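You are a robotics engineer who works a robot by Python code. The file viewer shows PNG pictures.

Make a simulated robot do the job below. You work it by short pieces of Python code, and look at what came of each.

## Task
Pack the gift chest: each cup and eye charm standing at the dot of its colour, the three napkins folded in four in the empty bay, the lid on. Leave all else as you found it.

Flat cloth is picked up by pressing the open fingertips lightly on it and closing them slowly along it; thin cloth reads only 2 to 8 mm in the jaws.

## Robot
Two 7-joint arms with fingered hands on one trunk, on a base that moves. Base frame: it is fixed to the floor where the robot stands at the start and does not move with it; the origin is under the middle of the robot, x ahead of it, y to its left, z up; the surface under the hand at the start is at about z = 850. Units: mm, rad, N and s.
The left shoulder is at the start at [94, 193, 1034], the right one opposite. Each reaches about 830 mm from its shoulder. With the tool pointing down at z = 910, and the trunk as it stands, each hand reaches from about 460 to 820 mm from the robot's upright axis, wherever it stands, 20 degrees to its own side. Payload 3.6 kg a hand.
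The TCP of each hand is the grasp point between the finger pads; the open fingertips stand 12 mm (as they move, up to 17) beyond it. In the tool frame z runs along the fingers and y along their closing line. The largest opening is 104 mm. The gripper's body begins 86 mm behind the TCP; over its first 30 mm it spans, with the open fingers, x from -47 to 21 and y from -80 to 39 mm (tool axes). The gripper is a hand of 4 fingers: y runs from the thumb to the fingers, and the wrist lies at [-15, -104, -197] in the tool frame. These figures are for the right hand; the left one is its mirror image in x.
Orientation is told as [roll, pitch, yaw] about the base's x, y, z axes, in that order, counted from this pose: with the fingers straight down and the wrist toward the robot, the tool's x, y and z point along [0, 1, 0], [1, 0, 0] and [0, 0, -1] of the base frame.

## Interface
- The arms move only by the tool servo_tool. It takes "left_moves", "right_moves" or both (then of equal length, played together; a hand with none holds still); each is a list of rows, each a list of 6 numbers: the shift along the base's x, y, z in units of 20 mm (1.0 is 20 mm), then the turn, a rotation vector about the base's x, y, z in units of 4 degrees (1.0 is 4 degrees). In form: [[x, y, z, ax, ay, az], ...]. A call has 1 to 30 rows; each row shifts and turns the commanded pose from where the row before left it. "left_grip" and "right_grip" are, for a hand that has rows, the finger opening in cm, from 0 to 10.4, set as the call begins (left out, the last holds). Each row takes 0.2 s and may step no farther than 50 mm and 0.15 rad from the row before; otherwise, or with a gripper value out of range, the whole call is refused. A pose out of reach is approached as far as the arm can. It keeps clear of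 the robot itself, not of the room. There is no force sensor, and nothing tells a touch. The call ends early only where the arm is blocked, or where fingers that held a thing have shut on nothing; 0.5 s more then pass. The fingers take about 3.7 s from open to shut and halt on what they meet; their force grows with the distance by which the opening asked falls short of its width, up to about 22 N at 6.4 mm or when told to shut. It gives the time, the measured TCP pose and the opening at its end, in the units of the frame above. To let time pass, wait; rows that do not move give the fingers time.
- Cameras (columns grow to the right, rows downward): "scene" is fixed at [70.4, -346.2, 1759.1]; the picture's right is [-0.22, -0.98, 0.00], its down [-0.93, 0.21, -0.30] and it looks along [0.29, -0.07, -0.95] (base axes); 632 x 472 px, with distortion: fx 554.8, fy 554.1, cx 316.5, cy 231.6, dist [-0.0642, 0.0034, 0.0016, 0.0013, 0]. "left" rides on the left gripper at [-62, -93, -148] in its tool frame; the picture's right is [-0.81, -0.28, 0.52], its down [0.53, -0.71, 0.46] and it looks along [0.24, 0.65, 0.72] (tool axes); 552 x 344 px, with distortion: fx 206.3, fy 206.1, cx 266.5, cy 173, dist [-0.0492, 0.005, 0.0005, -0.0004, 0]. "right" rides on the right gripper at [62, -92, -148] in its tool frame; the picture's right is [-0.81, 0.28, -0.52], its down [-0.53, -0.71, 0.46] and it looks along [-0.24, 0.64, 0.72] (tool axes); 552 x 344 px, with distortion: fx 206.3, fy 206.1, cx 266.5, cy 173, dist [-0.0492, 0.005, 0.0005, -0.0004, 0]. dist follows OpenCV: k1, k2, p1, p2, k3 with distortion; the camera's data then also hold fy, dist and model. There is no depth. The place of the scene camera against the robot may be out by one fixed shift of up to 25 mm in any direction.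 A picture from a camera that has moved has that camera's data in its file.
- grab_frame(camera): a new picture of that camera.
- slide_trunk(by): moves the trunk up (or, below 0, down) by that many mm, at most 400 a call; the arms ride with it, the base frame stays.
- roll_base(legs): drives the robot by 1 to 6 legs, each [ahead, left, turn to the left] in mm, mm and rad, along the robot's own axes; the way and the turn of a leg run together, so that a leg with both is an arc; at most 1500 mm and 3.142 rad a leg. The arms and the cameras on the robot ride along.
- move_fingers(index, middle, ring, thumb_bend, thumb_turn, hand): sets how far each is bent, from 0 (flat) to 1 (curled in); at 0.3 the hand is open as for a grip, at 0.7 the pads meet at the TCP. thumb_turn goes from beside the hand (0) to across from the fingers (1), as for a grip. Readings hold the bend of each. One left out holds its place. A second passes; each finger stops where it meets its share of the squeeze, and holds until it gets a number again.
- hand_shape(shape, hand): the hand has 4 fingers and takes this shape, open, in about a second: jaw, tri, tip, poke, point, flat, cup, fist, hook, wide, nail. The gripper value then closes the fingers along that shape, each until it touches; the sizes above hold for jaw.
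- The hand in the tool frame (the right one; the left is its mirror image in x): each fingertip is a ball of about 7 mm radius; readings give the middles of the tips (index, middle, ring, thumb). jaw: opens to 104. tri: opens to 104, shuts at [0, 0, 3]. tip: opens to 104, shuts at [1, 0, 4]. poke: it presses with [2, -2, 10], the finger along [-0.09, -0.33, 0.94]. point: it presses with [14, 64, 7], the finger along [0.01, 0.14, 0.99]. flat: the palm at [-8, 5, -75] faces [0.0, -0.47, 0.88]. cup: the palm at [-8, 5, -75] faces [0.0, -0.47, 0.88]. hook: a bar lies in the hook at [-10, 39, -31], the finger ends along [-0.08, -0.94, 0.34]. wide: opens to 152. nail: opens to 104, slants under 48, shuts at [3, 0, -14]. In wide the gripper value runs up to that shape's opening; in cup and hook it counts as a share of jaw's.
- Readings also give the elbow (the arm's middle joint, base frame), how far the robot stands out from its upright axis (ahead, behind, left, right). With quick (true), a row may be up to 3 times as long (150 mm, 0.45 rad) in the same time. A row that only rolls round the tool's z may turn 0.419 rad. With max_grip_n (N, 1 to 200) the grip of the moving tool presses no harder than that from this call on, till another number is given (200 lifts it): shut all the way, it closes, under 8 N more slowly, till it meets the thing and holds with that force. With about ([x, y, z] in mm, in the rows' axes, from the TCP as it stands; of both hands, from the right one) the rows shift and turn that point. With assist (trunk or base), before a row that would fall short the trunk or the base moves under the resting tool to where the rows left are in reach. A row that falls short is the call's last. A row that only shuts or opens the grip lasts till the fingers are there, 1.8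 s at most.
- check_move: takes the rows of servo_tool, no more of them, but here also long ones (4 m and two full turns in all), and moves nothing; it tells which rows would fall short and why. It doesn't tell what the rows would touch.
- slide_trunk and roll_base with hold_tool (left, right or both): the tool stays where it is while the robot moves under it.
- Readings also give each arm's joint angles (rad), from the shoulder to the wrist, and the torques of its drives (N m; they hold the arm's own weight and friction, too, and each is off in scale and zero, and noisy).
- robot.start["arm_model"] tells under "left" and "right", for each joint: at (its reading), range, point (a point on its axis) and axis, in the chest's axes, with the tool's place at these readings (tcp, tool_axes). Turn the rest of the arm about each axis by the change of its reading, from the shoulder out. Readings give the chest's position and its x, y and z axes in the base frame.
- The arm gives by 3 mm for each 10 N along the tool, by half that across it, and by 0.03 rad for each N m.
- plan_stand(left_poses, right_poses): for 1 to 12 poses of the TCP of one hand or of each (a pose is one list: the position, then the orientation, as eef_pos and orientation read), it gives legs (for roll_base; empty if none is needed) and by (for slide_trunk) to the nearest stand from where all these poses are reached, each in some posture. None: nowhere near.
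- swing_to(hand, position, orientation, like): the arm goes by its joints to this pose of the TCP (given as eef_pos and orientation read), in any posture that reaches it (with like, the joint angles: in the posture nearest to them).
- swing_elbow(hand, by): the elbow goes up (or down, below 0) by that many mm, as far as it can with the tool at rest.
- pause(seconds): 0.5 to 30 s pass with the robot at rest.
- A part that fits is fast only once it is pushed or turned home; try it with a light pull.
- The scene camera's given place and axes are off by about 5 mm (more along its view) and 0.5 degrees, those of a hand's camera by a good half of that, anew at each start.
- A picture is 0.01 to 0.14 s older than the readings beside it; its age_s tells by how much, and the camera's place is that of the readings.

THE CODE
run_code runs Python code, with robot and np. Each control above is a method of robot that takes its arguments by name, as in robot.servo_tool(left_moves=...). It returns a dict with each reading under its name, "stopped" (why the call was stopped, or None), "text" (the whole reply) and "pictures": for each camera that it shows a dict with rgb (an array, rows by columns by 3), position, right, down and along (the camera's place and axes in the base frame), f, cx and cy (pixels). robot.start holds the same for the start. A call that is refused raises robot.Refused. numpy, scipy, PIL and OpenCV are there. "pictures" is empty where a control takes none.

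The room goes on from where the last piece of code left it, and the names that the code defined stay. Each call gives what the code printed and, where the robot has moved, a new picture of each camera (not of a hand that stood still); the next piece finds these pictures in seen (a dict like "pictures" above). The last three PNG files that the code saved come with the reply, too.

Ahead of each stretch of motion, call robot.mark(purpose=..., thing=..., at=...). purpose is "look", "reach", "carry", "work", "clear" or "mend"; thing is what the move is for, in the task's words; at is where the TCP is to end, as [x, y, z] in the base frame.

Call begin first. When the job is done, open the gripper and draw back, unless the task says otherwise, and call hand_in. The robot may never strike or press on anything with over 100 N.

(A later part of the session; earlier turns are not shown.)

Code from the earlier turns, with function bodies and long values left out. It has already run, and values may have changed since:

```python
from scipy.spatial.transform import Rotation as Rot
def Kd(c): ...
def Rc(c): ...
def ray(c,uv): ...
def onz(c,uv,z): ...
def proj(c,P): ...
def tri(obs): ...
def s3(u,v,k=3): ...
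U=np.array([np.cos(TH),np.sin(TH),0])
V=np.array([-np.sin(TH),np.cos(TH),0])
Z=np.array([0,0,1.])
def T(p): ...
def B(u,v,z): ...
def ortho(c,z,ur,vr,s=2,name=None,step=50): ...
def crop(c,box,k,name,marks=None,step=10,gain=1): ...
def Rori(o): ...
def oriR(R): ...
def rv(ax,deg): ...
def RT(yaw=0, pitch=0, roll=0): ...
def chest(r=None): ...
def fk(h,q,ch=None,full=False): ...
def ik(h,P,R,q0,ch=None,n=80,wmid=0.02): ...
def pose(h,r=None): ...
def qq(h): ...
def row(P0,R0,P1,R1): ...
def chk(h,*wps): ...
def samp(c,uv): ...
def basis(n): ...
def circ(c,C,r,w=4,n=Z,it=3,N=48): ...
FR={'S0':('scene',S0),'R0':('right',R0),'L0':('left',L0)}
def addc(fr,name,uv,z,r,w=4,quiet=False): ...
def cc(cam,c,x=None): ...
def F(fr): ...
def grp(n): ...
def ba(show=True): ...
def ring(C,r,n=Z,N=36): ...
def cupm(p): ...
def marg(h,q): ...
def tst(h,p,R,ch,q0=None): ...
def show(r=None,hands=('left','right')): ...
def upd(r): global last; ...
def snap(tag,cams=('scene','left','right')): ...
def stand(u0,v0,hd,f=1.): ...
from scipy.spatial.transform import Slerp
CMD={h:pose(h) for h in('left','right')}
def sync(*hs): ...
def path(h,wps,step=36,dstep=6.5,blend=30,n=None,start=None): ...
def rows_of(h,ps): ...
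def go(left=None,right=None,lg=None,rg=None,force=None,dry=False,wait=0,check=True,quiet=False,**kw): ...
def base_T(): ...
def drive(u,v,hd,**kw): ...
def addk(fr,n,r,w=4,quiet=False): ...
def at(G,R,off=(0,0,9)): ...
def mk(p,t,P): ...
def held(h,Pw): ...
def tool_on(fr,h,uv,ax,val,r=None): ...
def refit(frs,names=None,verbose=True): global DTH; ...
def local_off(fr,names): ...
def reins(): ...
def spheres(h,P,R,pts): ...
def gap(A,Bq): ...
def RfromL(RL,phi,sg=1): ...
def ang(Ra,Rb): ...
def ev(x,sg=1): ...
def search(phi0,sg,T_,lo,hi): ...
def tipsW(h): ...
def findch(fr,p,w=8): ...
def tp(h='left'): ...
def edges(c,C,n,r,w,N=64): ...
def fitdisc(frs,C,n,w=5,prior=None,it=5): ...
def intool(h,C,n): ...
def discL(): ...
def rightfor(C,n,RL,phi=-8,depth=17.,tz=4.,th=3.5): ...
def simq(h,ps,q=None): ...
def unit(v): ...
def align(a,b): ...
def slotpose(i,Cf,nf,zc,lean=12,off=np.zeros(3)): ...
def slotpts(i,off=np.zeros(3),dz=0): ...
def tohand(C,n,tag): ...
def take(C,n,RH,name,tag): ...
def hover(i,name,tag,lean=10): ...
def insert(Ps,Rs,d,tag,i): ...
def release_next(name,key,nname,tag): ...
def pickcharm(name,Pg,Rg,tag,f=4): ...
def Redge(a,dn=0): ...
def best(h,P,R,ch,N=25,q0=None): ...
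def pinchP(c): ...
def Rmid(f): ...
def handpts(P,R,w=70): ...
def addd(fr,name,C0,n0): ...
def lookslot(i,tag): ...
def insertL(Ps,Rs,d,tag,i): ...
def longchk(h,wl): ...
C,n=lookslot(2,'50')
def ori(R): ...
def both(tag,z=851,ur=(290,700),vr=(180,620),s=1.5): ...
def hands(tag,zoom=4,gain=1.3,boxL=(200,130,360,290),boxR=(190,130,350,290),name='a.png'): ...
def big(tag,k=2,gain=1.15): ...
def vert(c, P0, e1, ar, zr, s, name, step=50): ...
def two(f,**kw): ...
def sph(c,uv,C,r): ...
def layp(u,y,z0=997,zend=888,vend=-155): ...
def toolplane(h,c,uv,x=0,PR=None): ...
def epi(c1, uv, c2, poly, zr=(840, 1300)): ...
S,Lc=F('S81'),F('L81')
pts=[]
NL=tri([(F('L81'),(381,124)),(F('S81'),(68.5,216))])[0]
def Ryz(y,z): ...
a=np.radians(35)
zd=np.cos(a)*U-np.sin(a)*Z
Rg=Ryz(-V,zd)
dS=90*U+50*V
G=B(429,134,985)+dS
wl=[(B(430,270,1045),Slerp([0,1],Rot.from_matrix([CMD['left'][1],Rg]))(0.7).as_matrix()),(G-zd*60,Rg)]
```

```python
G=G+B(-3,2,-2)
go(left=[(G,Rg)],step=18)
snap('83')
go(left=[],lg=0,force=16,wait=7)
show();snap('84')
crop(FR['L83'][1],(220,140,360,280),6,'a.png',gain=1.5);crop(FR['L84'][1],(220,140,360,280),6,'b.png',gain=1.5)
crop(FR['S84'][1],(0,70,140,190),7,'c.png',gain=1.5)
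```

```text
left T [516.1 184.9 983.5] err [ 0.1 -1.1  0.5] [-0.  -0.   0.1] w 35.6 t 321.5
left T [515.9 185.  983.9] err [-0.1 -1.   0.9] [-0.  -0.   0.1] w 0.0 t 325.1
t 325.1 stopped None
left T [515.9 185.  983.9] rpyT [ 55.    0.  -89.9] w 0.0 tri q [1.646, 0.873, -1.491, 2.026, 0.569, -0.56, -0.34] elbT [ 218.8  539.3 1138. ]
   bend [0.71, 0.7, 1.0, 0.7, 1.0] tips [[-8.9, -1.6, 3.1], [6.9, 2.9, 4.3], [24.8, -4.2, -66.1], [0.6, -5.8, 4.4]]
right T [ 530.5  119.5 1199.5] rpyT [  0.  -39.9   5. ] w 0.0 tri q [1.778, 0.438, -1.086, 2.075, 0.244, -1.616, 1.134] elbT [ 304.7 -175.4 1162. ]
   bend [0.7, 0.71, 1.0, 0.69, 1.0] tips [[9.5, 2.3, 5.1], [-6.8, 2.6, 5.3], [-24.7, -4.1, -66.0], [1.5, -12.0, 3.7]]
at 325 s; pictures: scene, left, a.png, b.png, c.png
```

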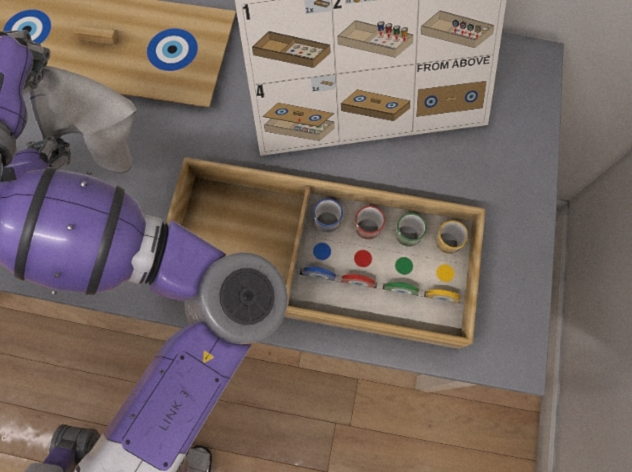

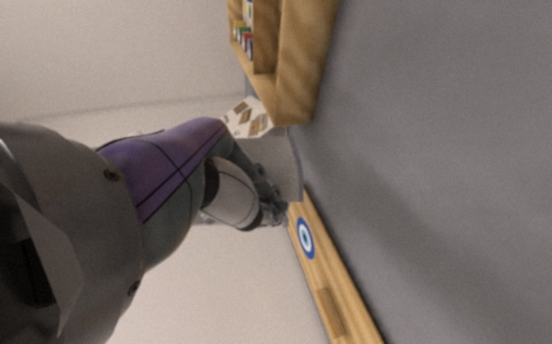

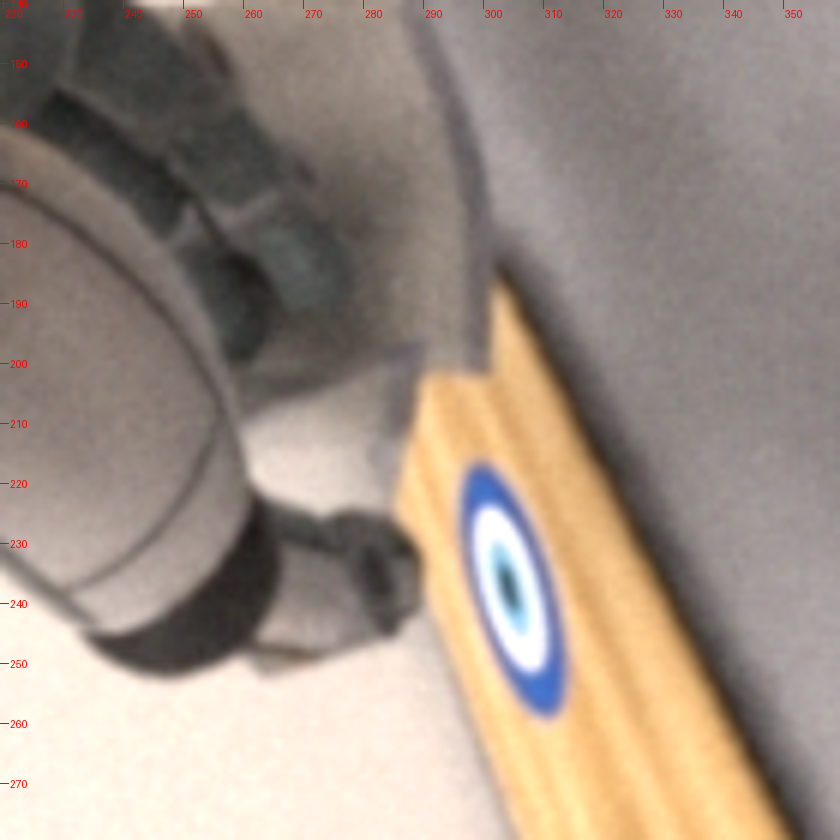

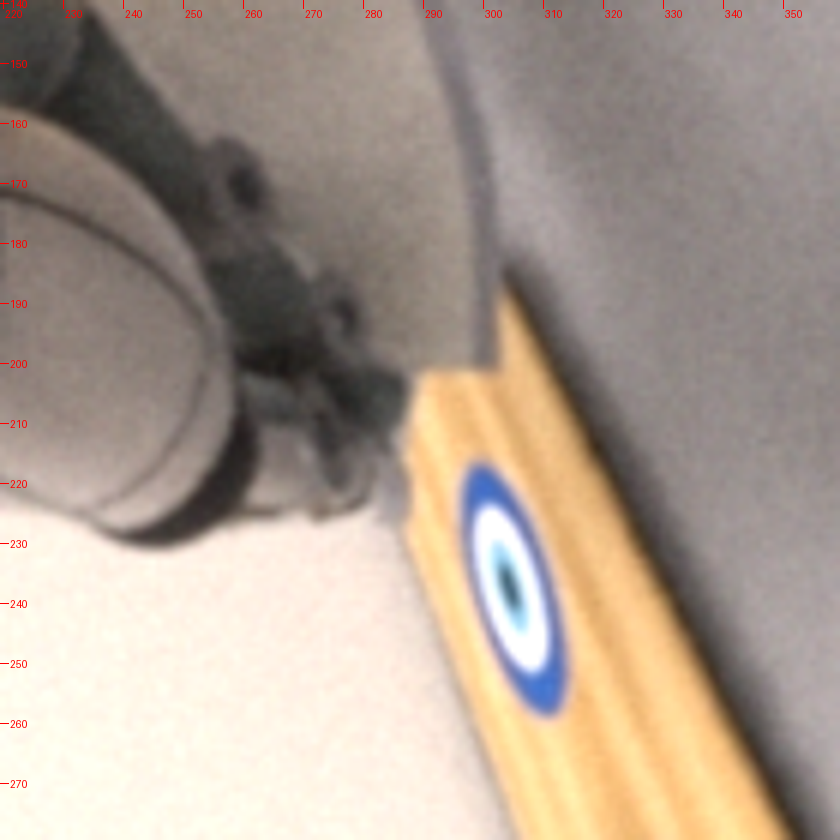

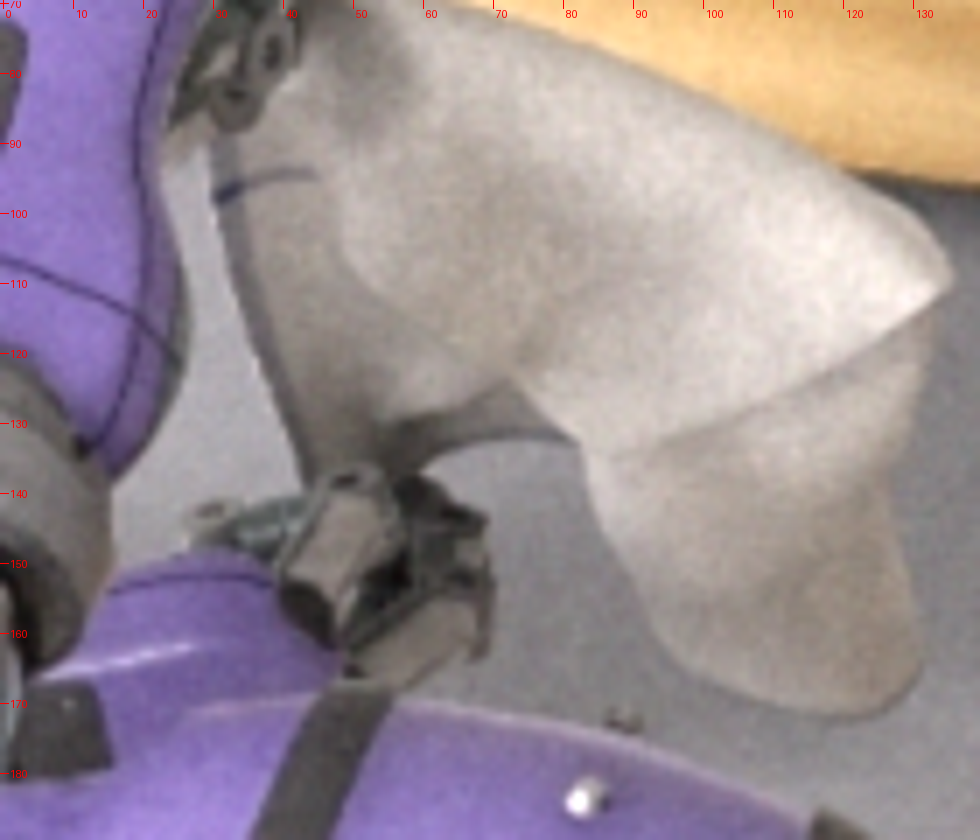

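```python
mk('mend','white napkin',B(545,310,1245))
R1=RT(-15,45)
Rm=Slerp([0,1],Rot.from_matrix([Rg,R1]))(0.5).as_matrix()
wl=[(B(525,235,1030),Slerp([0,1],Rot.from_matrix([Rg,R1]))(0.2).as_matrix()),(B(535,295,1120),Rm),(B(545,315,1250),R1)]
wr=[(B(535,115,1200),RT(5,40)),(B(540,110,1215),RT(5,40))]
for x in simq('left',path('left',wl))[::3]: print(x)
go(left=wl,right=wr,step=28,wait=2)
show();snap('85');big('85');crop(FR['S85'][1],(0,0,200,240),4,'c.png',gain=1.3,step=20)
```

```text
([1.63, 0.91, -1.45, 2.03, 0.59, -0.54, -0.32], np.float64(0.0), [211.0, 546.0, 1138.0])
([1.58, 1.06, -1.26, 2.07, 0.7, -0.49, -0.14], np.float64(0.0), [174.0, 577.0, 1148.0])
([1.57, 1.15, -1.07, 2.08, 0.8, -0.52, 0.1], np.float64(0.0), [151.0, 593.0, 1162.0])
([1.56, 1.12, -0.89, 2.1, 0.75, -0.7, 0.46], np.float64(0.0), [158.0, 589.0, 1163.0])
([1.62, 1.05, -0.77, 2.09, 0.73, -0.93, 0.74], np.float64(0.0), [178.0, 578.0, 1168.0])
left T [ 544.6  310.5 1249.7] err [-0.4 -4.5 -0.3] [-0.   0.4 -0.6] w 0.0 t 328.5
right T [ 539.3  113.3 1216.1] err [-0.7  3.3  1.1] [ 0.2 -0.3  0.4] w 0.0 t 328.5
t 328.5 stopped None
left T [ 544.6  310.5 1249.7] rpyT [ -0.4 -44.7 -15.3] w 0.0 tri q [1.738, 1.065, -0.876, 2.079, 0.742, -0.929, 0.829] elbT [ 179.4  580.  1184. ]
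   bend [0.71, 0.69, 1.0, 0.7, 1.0] tips [[-9.0, 0.4, 3.2], [5.7, 4.5, 6.3], [24.8, -4.2, -66.1], [1.2, -6.0, 2.4]]
right T [ 539.3  113.3 1216.1] rpyT [  0.4 -40.2   5.1] w 0.0 tri q [1.806, 0.447, -1.047, 2.044, 0.286, -1.588, 1.1] elbT [ 305.  -178.6 1167.9]
   bend [0.7, 0.7, 1.0, 0.69, 1.0] tips [[10.7, 4.0, 4.0], [-5.9, 3.9, 5.9], [-24.7, -4.1, -66.0], [1.0, -10.9, 3.4]]
at 329 s; pictures: scene, right, left, a.png, b.png, c.png
```

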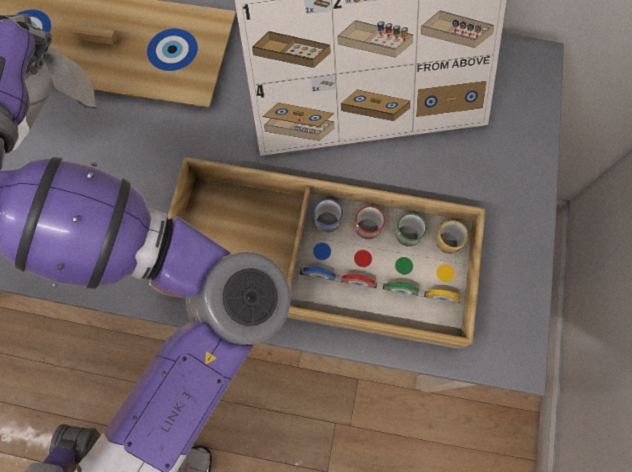

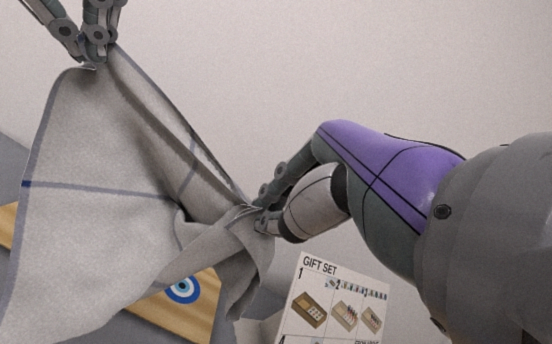

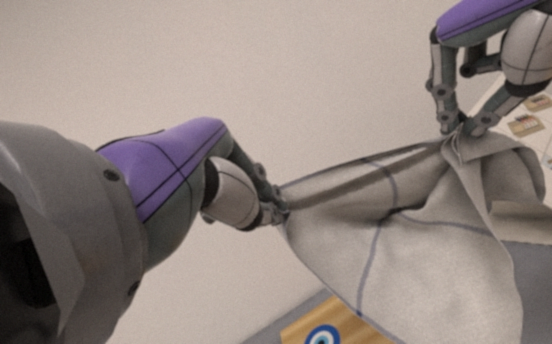

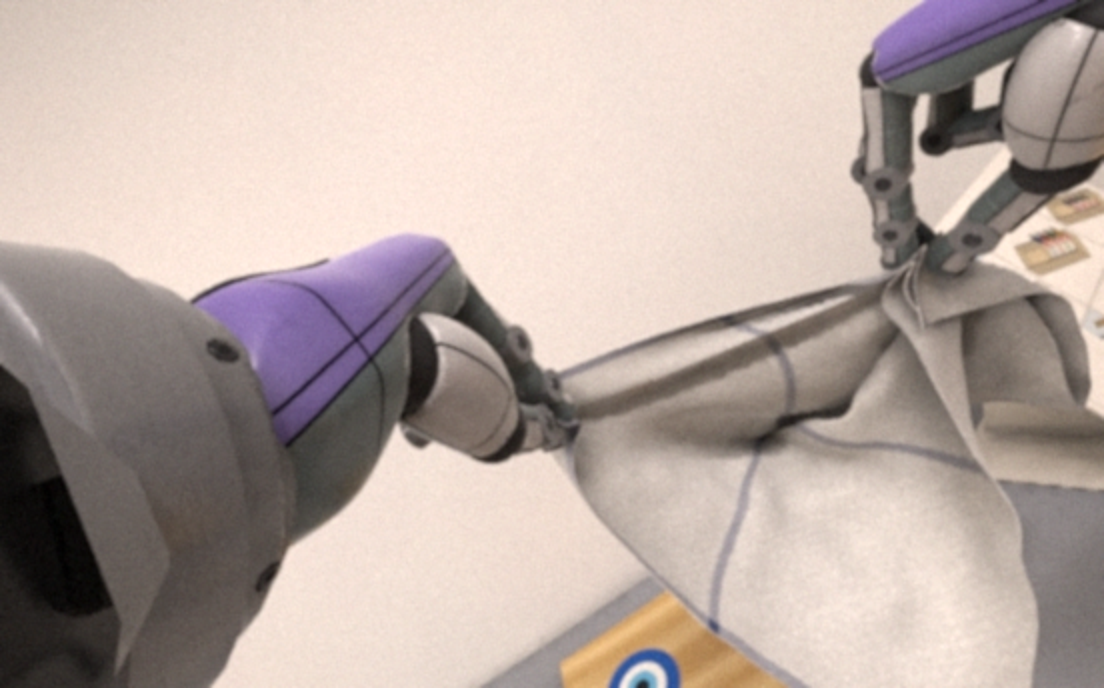

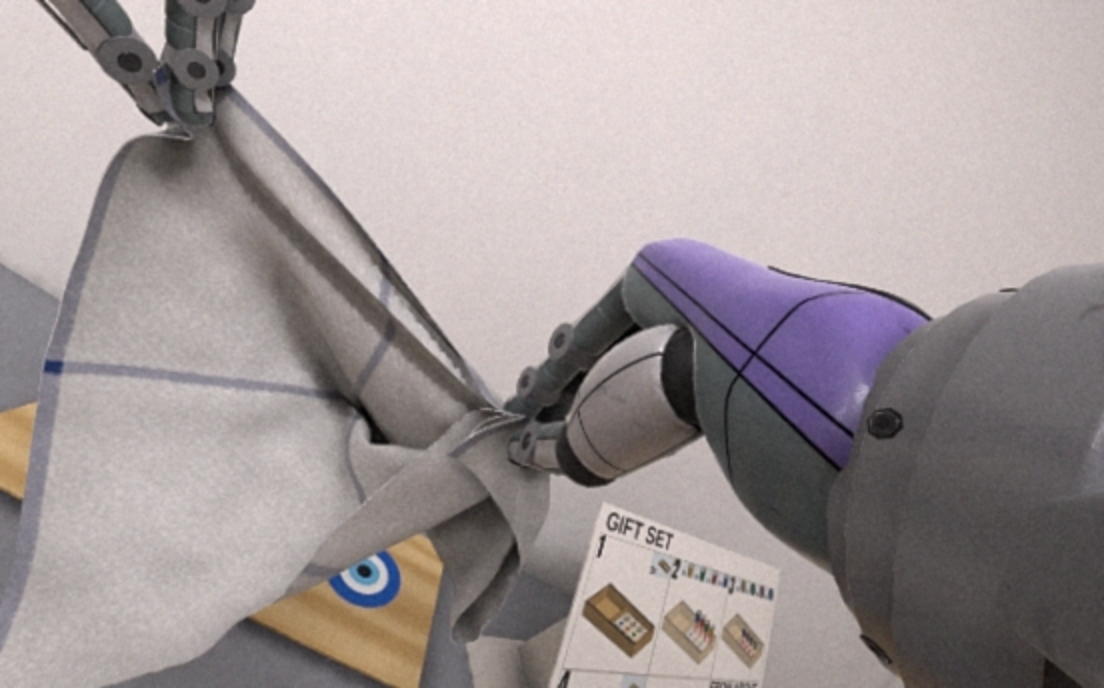

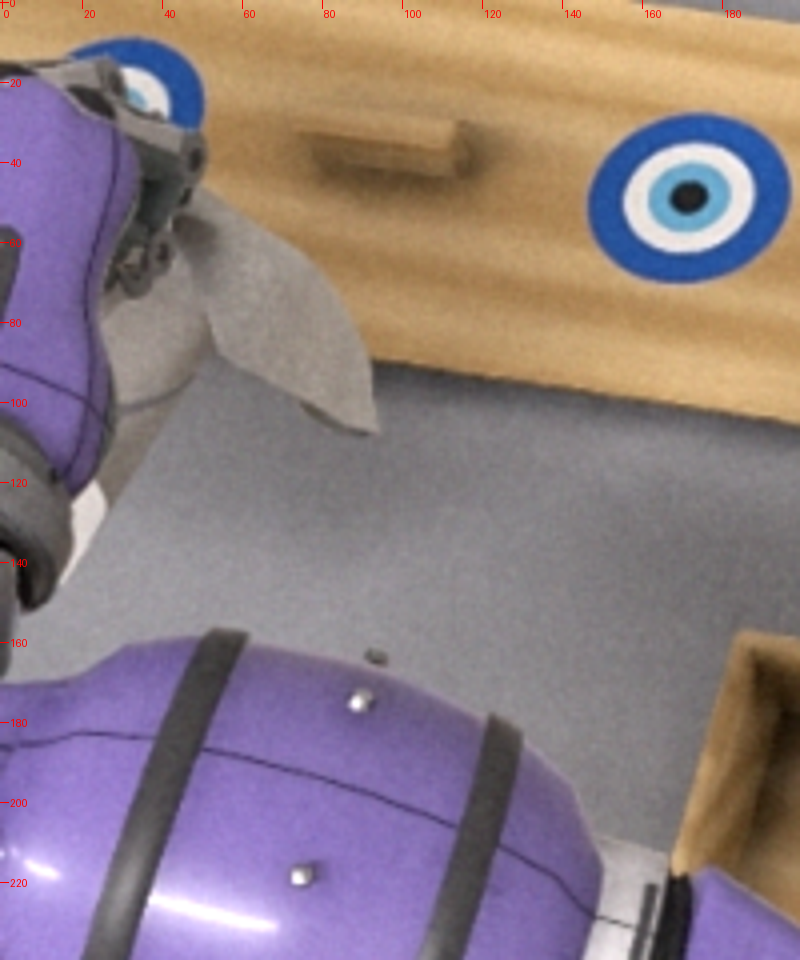

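```python
mk('mend','white napkin',B(450,130,1060))
go(right=[(B(540,122,1213),None)],rg=34,n=2,wait=3)
go(right=[(B(500,95,1200),RT(10,40)),(B(455,120,1070),RT(25,30))],step=30,wait=4)
show();snap('86');big('86');crop(FR['S86'][1],(0,0,200,240),4,'c.png',gain=1.3,step=20)
```

```text
right T [ 539.8  121.1 1213.3] err [-0.2 -0.9  0.3] [0. 0. 0.] w 33.4 t 330.1
right T [ 454.9  119.5 1070.3] err [-0.1 -0.5  0.3] [ 0.1 -0.2  0.2] w 33.1 t 332.7
t 332.7 stopped None
left T [ 544.6  314.  1250.4] rpyT [  0.  -44.8 -14.9] w 0.0 tri q [1.731, 1.068, -0.874, 2.082, 0.728, -0.932, 0.834] elbT [ 177.7  581.4 1184. ]
   bend [0.71, 0.69, 1.0, 0.7, 1.0] tips [[-9.0, 0.4, 3.2], [5.7, 4.5, 6.3], [24.8, -4.2, -66.1], [1.2, -6.0, 2.4]]
right T [ 454.9  119.5 1070.3] rpyT [  0.1 -30.2  25.1] w 33.1 tri q [1.499, 0.698, -1.124, 2.328, 0.354, -1.283, 1.056] elbT [ 246.5 -247.4 1100. ]
   bend [0.56, 0.57, 0.95, 0.57, 1.0] tips [[7.4, 24.5, 3.4], [-8.7, 24.8, 3.3], [-24.8, -7.2, -55.2], [-0.3, -24.5, 3.5]]
at 333 s; pictures: scene, right, left, a.png, b.png, c.png
```

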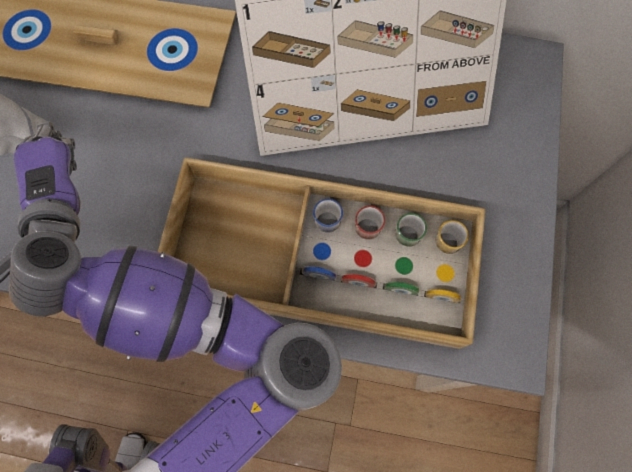

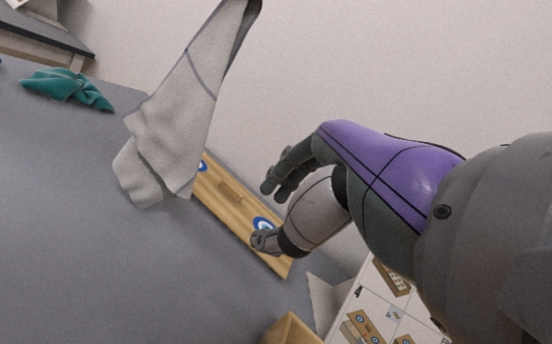

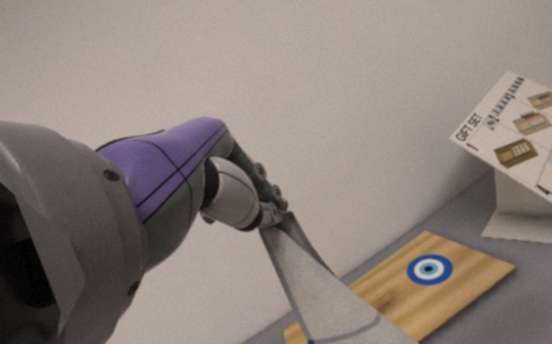

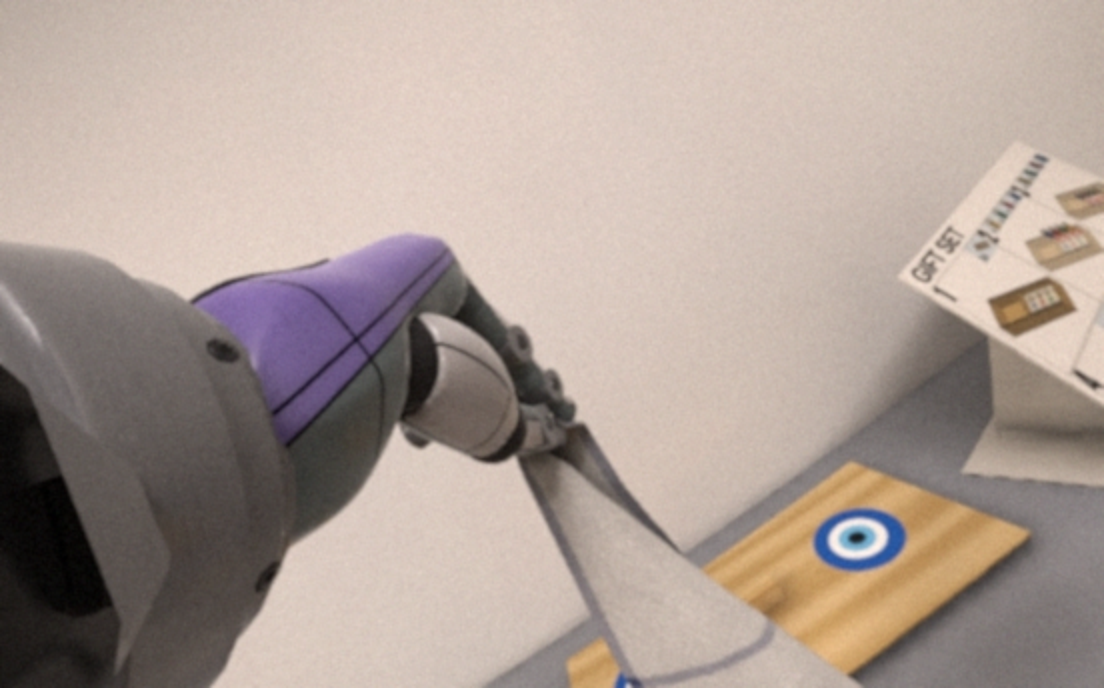

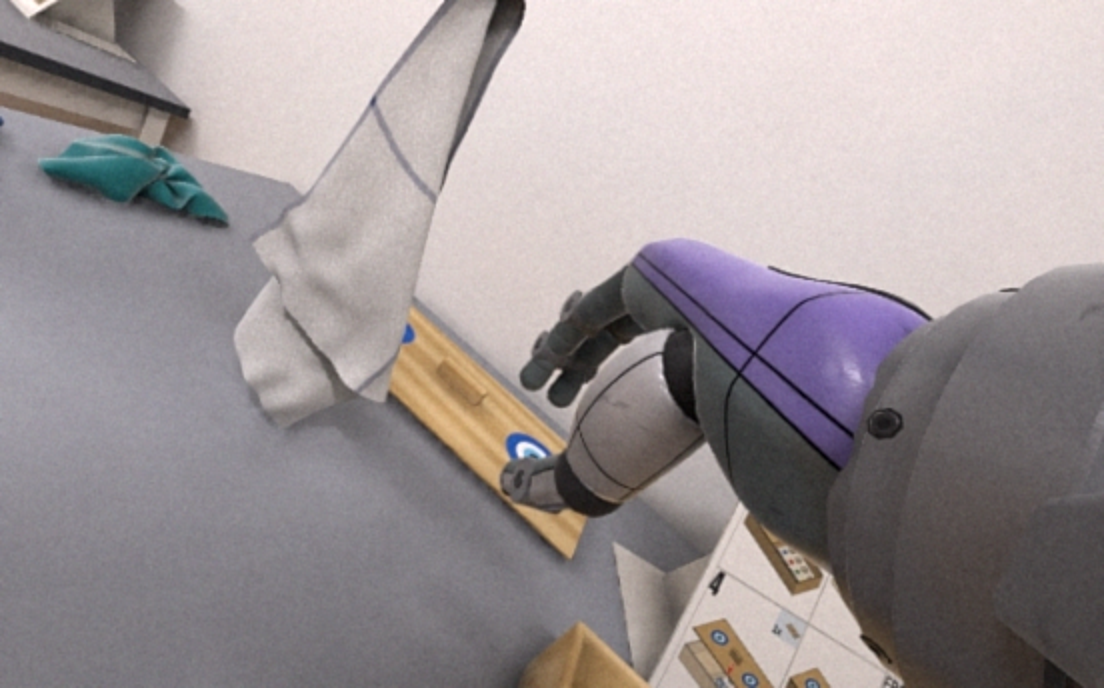

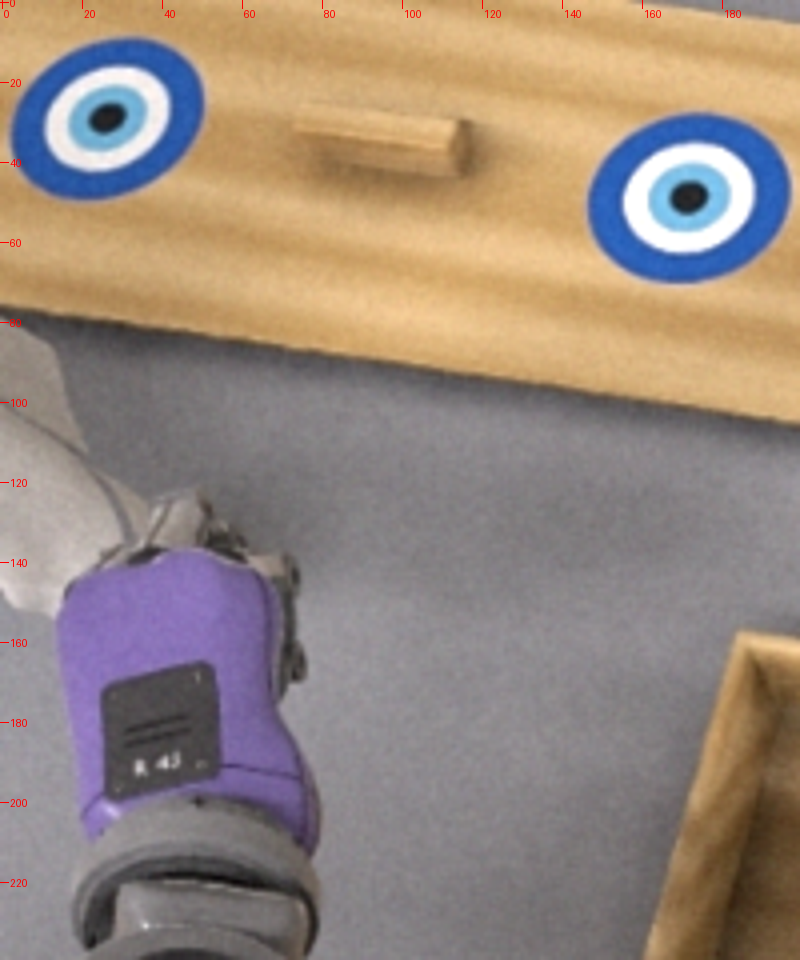

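```python
a=np.radians(35);zd=np.cos(a)*U-np.sin(a)*Z
Rgr=Ryz(V,zd)
wl=[(B(560,260,1255),RT(18,15))]
wr=[(B(440,165,1050),Slerp([0,1],Rot.from_matrix([CMD['right'][1],Rgr]))(0.5).as_matrix())]
print(simq('left',path('left',wl))[-1],simq('right',path('right',wr))[-1])
mk('mend','white napkin',B(500,250,1000))
go(left=wl,right=wr,step=28,wait=5)
show();snap('87');big('87');crop(FR['S87'][1],(0,0,200,240),4,'c.png',gain=1.3,step=20)
```

```text
([2.3, 0.54, -1.32, 1.6, 0.95, -1.72, 1.2], np.float64(0.0), [277.0, 456.0, 1302.0]) ([1.6, 0.6, -1.32, 2.3, 0.31, -1.19, 0.54], np.float64(0.0), [271.0, -220.0, 1112.0])
left T [ 559.9  258.9 1255.8] err [-0.1 -1.1  0.8] [-0.1 -0.1  0.1] w 0.0 t 336.1
right T [ 439.8  164.5 1049.9] err [-0.2 -0.5 -0.1] [-0.1 -0.1  0.2] w 33.1 t 336.1
t 336.1 stopped None
left T [ 559.9  258.9 1255.8] rpyT [ -0.1 -15.1  18.1] w 0.0 tri q [2.122, 0.475, -1.054, 1.602, 0.759, -1.862, 1.077] elbT [ 294.8  439.2 1261. ]
   bend [0.7, 0.69, 1.0, 0.7, 1.0] tips [[-8.0, 1.4, 4.2], [5.7, 4.5, 6.3], [24.8, -4.2, -66.1], [0.3, -5.2, 3.6]]
right T [ 439.8  164.5 1049.9] rpyT [-33.5 -22.5  63.1] w 33.1 tri q [1.651, 0.614, -1.374, 2.299, 0.309, -1.171, 0.59] elbT [ 273.  -222.9 1124. ]
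   bend [0.56, 0.57, 0.95, 0.57, 1.0] tips [[7.4, 24.5, 3.4], [-8.7, 24.8, 3.3], [-24.8, -7.2, -55.2], [-0.3, -24.5, 3.5]]
at 336 s; pictures: scene, right, left, a.png, b.png, c.png
```

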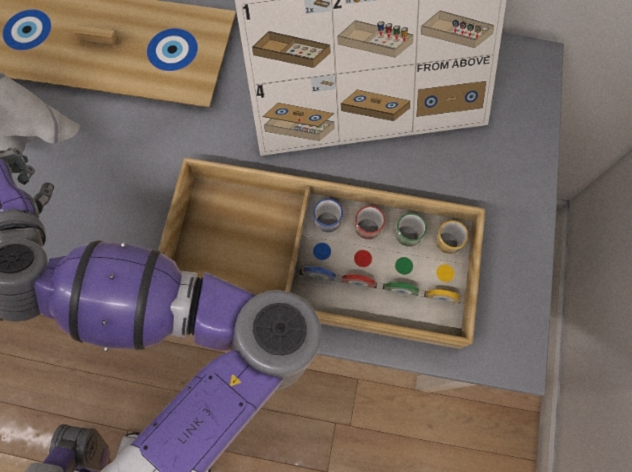

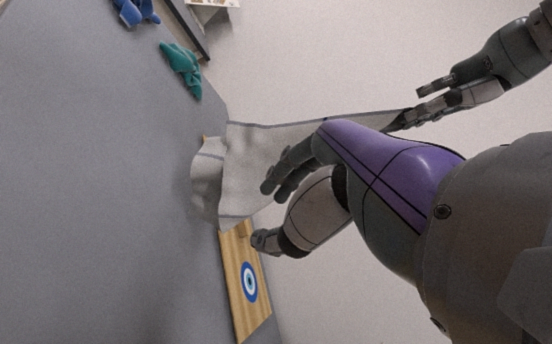

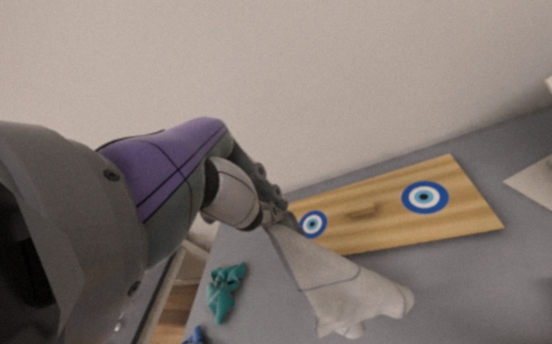

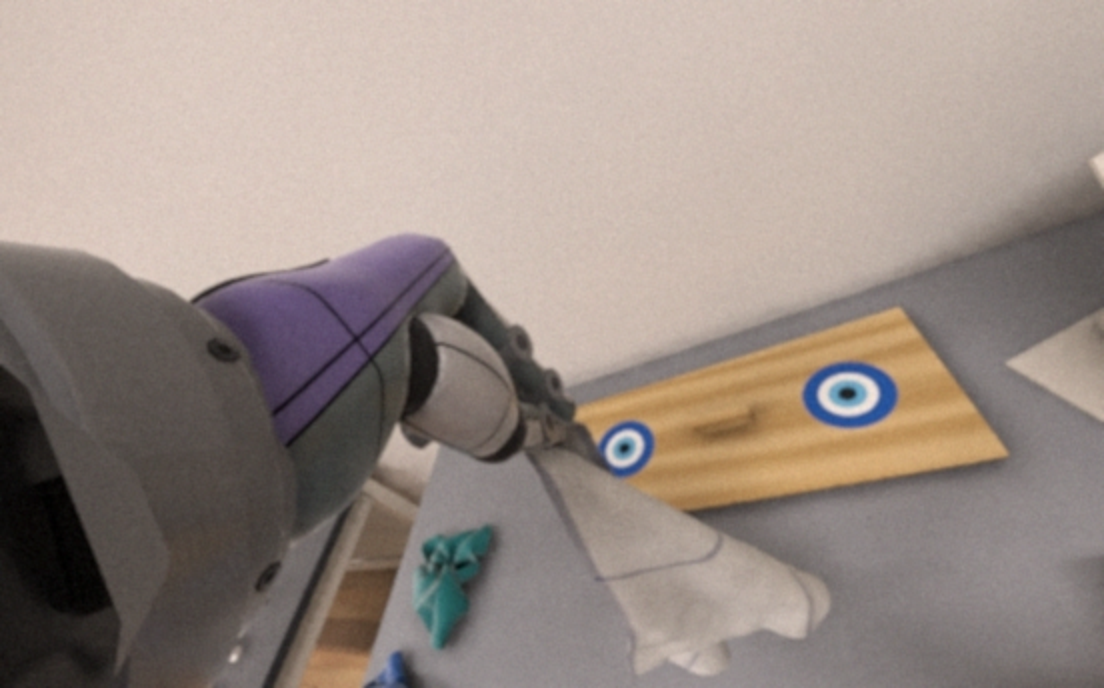

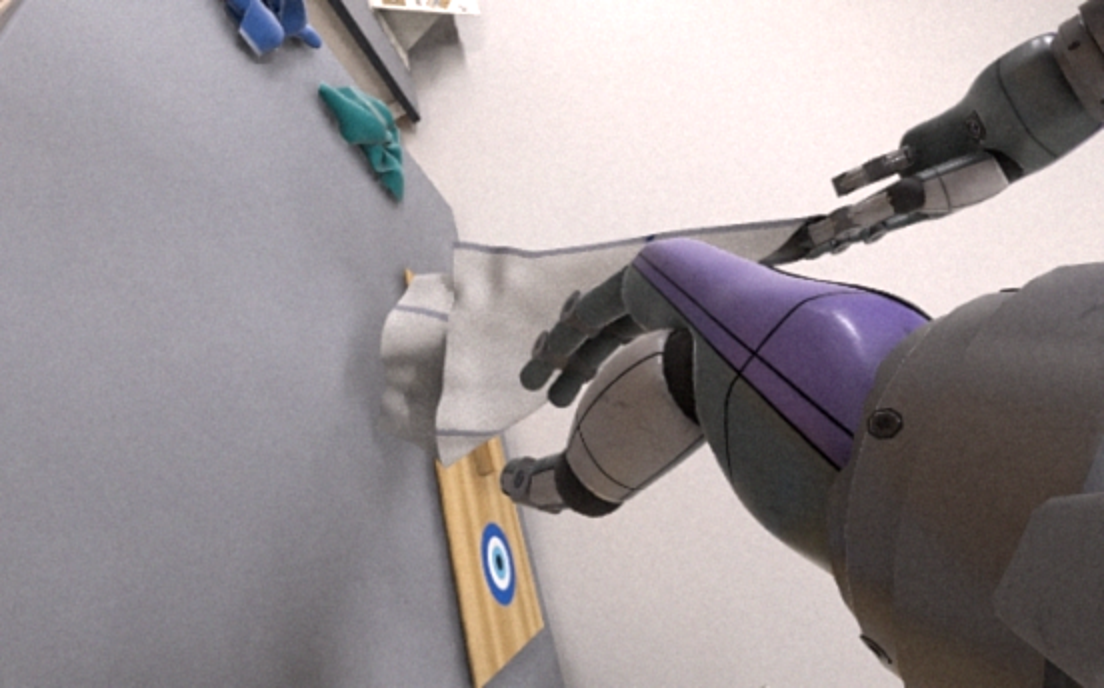

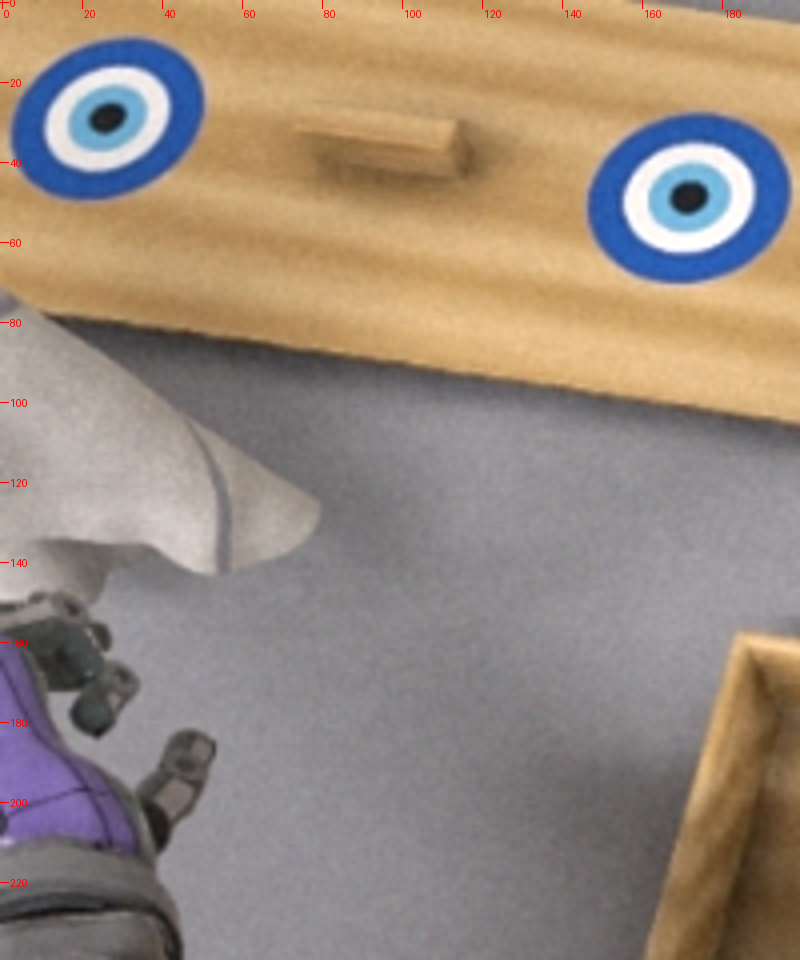

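```python
crop(FR['L87'][1],(290,260,420,344),8,'a.png',gain=1.6)
crop(FR['R87'][1],(180,100,340,250),6,'b.png',gain=1.3)
Lc,Rr=F('L87'),F('R87')
NR,e=tri([(Lc,(316.5,337)),(Rr,(227.5,121))]);print('NR',T(NR),e)
p,e=tri([(Lc,(299,289.5)),(Rr,(325,119))]);print('dot',T(p),e)
for uv in ((250,124),(268,127),(295,123)):
    P,e,q=epi(Rr,uv,Lc,[(316.5,337),(315,325),(315.5,316),(308,302),(299,289)]);print('near',T(P),e,q)
for uv in ((227,135),(226,150),(223,170),(221,195),(218,217)):
    P,e,q=epi(Rr,uv,Lc,[(317,337),(326,335),(335,328),(350,324),(365,319),(380,314),(392,318),(402,318)]);print('right',T(P),e,q)
```

```text
NR [ 497.4  331.2 1011.1] [1.0, 1.1]
dot [ 526.2  288.4 1145.7] [0.1, 0.1]
near [ 505.5  317.2 1041.8] 0.0 [315.4 327.8]
near [ 550.4  332.6 1060.8] 0.0 [300.5 291.1]
near [ 539.3  311.  1104.6] 0.1 [299.1 289.3]
right [ 504.1  314.6 1003.1] 0.2 [327.8 333.8]
right [516.  298.3 991.7] 0.2 [340.1 326.5]
right [525.8 273.  976.2] 0.3 [358.5 321.4]
right [538.4 240.2 959.3] 0.1 [381.3 314.5]
right [537.1 207.8 948.8] 3.4 [405.  316.5]
at 336 s; pictures: a.png, b.png
```

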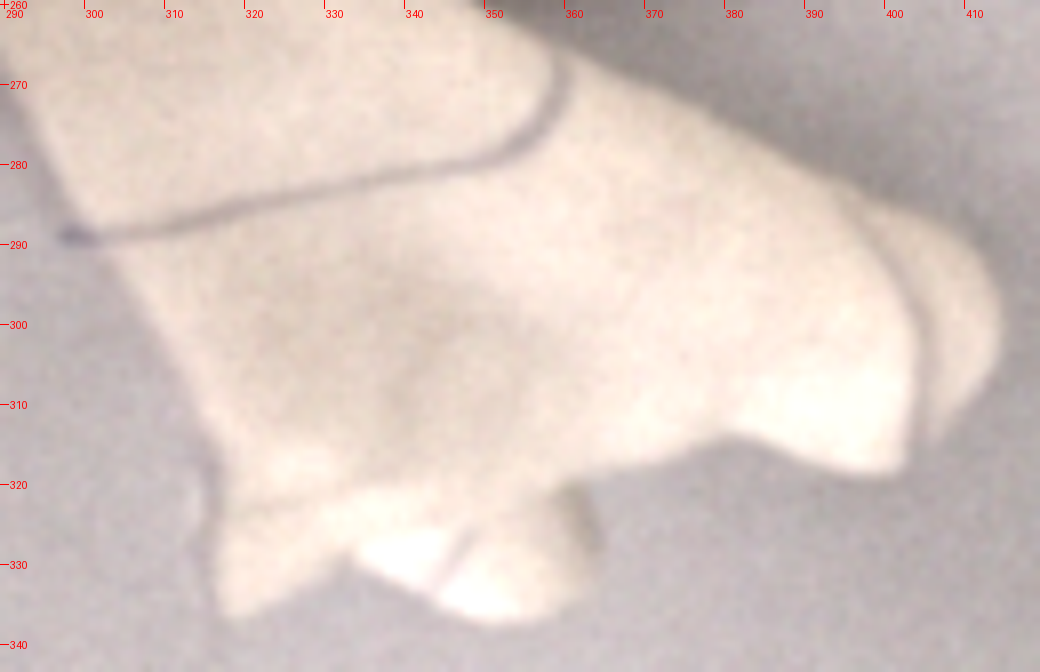

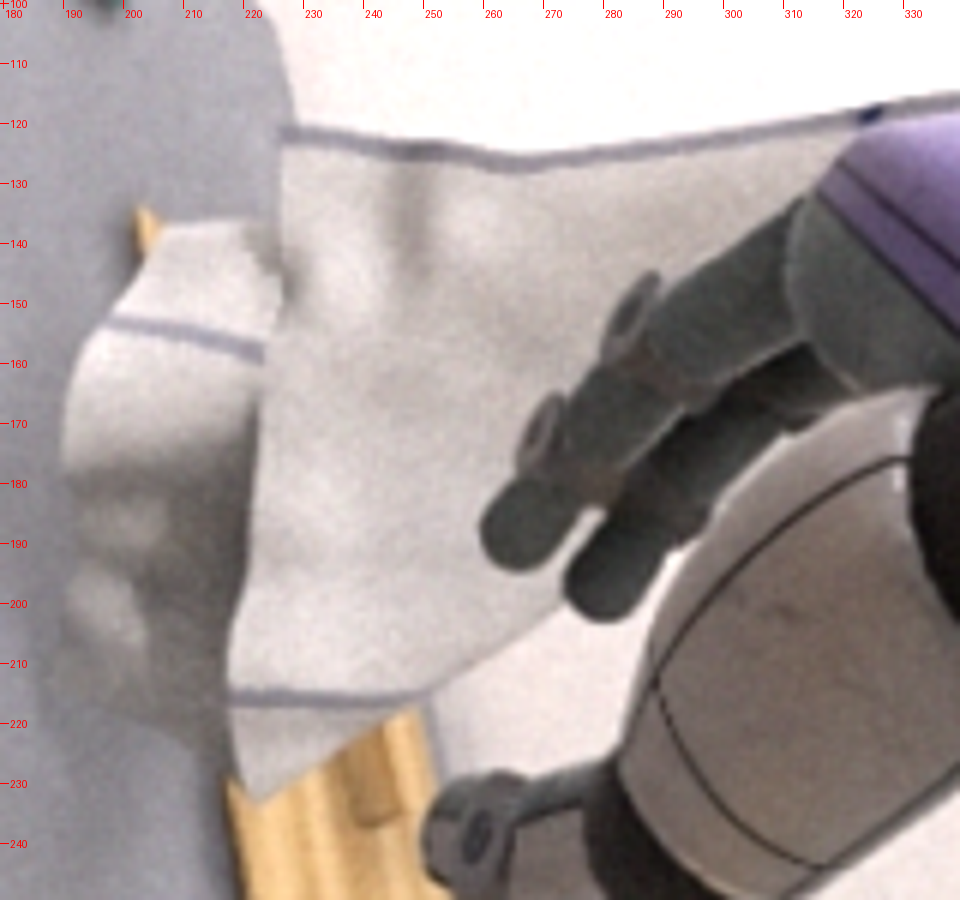

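```python
wl=[(B(585,235,1255),RT(68,15))]
Gp=B(507,232,1010)
wr=[(Gp-zd*75,Rgr)]
print(simq('left',path('left',wl))[-1],simq('right',path('right',wr+[(Gp,Rgr)]))[-1])
go(left=wl,right=wr,step=28,wait=5,rg=40)
show();snap('88');big('88');crop(FR['S88'][1],(0,40,160,200),5,'c.png',gain=1.3,step=20)
```

```text
([2.6, -0.14, -2.23, 0.67, 1.58, -1.82, 1.65], np.float64(0.0), [274.0, 253.0, 1369.0]) ([1.72, 0.39, -1.5, 1.89, 0.42, -0.89, -0.1], np.float64(0.0), [304.0, -158.0, 1131.0])
left T [ 584.6  234.  1255.3] err [-0.4 -1.   0.3] [ 0.   0.3 -0.1] w 0.0 t 340.1
right T [ 445.4  231.4 1053.5] err [-0.1 -0.6  0.5] [-0.2  0.1  0.1] w 38.2 t 340.1
t 340.1 stopped None
left T [ 584.6  234.  1255.3] rpyT [  0.2 -14.8  67.8] w 0.0 tri q [2.424, -0.072, -1.679, 0.661, 1.004, -2.011, 1.587] elbT [ 293.8  267.7 1337. ]
   bend [0.7, 0.7, 1.0, 0.7, 1.0] tips [[-8.0, 1.4, 4.2], [5.3, 3.8, 5.7], [24.8, -4.2, -66.1], [0.3, -5.2, 3.6]]
right T [ 445.4  231.4 1053.5] rpyT [-55.    0.2  90.1] w 38.2 tri q [1.906, 0.403, -1.595, 2.133, 0.45, -1.063, 0.113] elbT [ 311.8 -161.5 1184. ]
   bend [0.54, 0.54, 0.95, 0.56, 1.0] tips [[8.4, 25.9, 3.7], [-9.0, 27.1, 4.1], [-24.8, -7.2, -55.2], [-0.1, -26.9, 3.2]]
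at 340 s; pictures: scene, right, left, a.png, b.png, c.png
```

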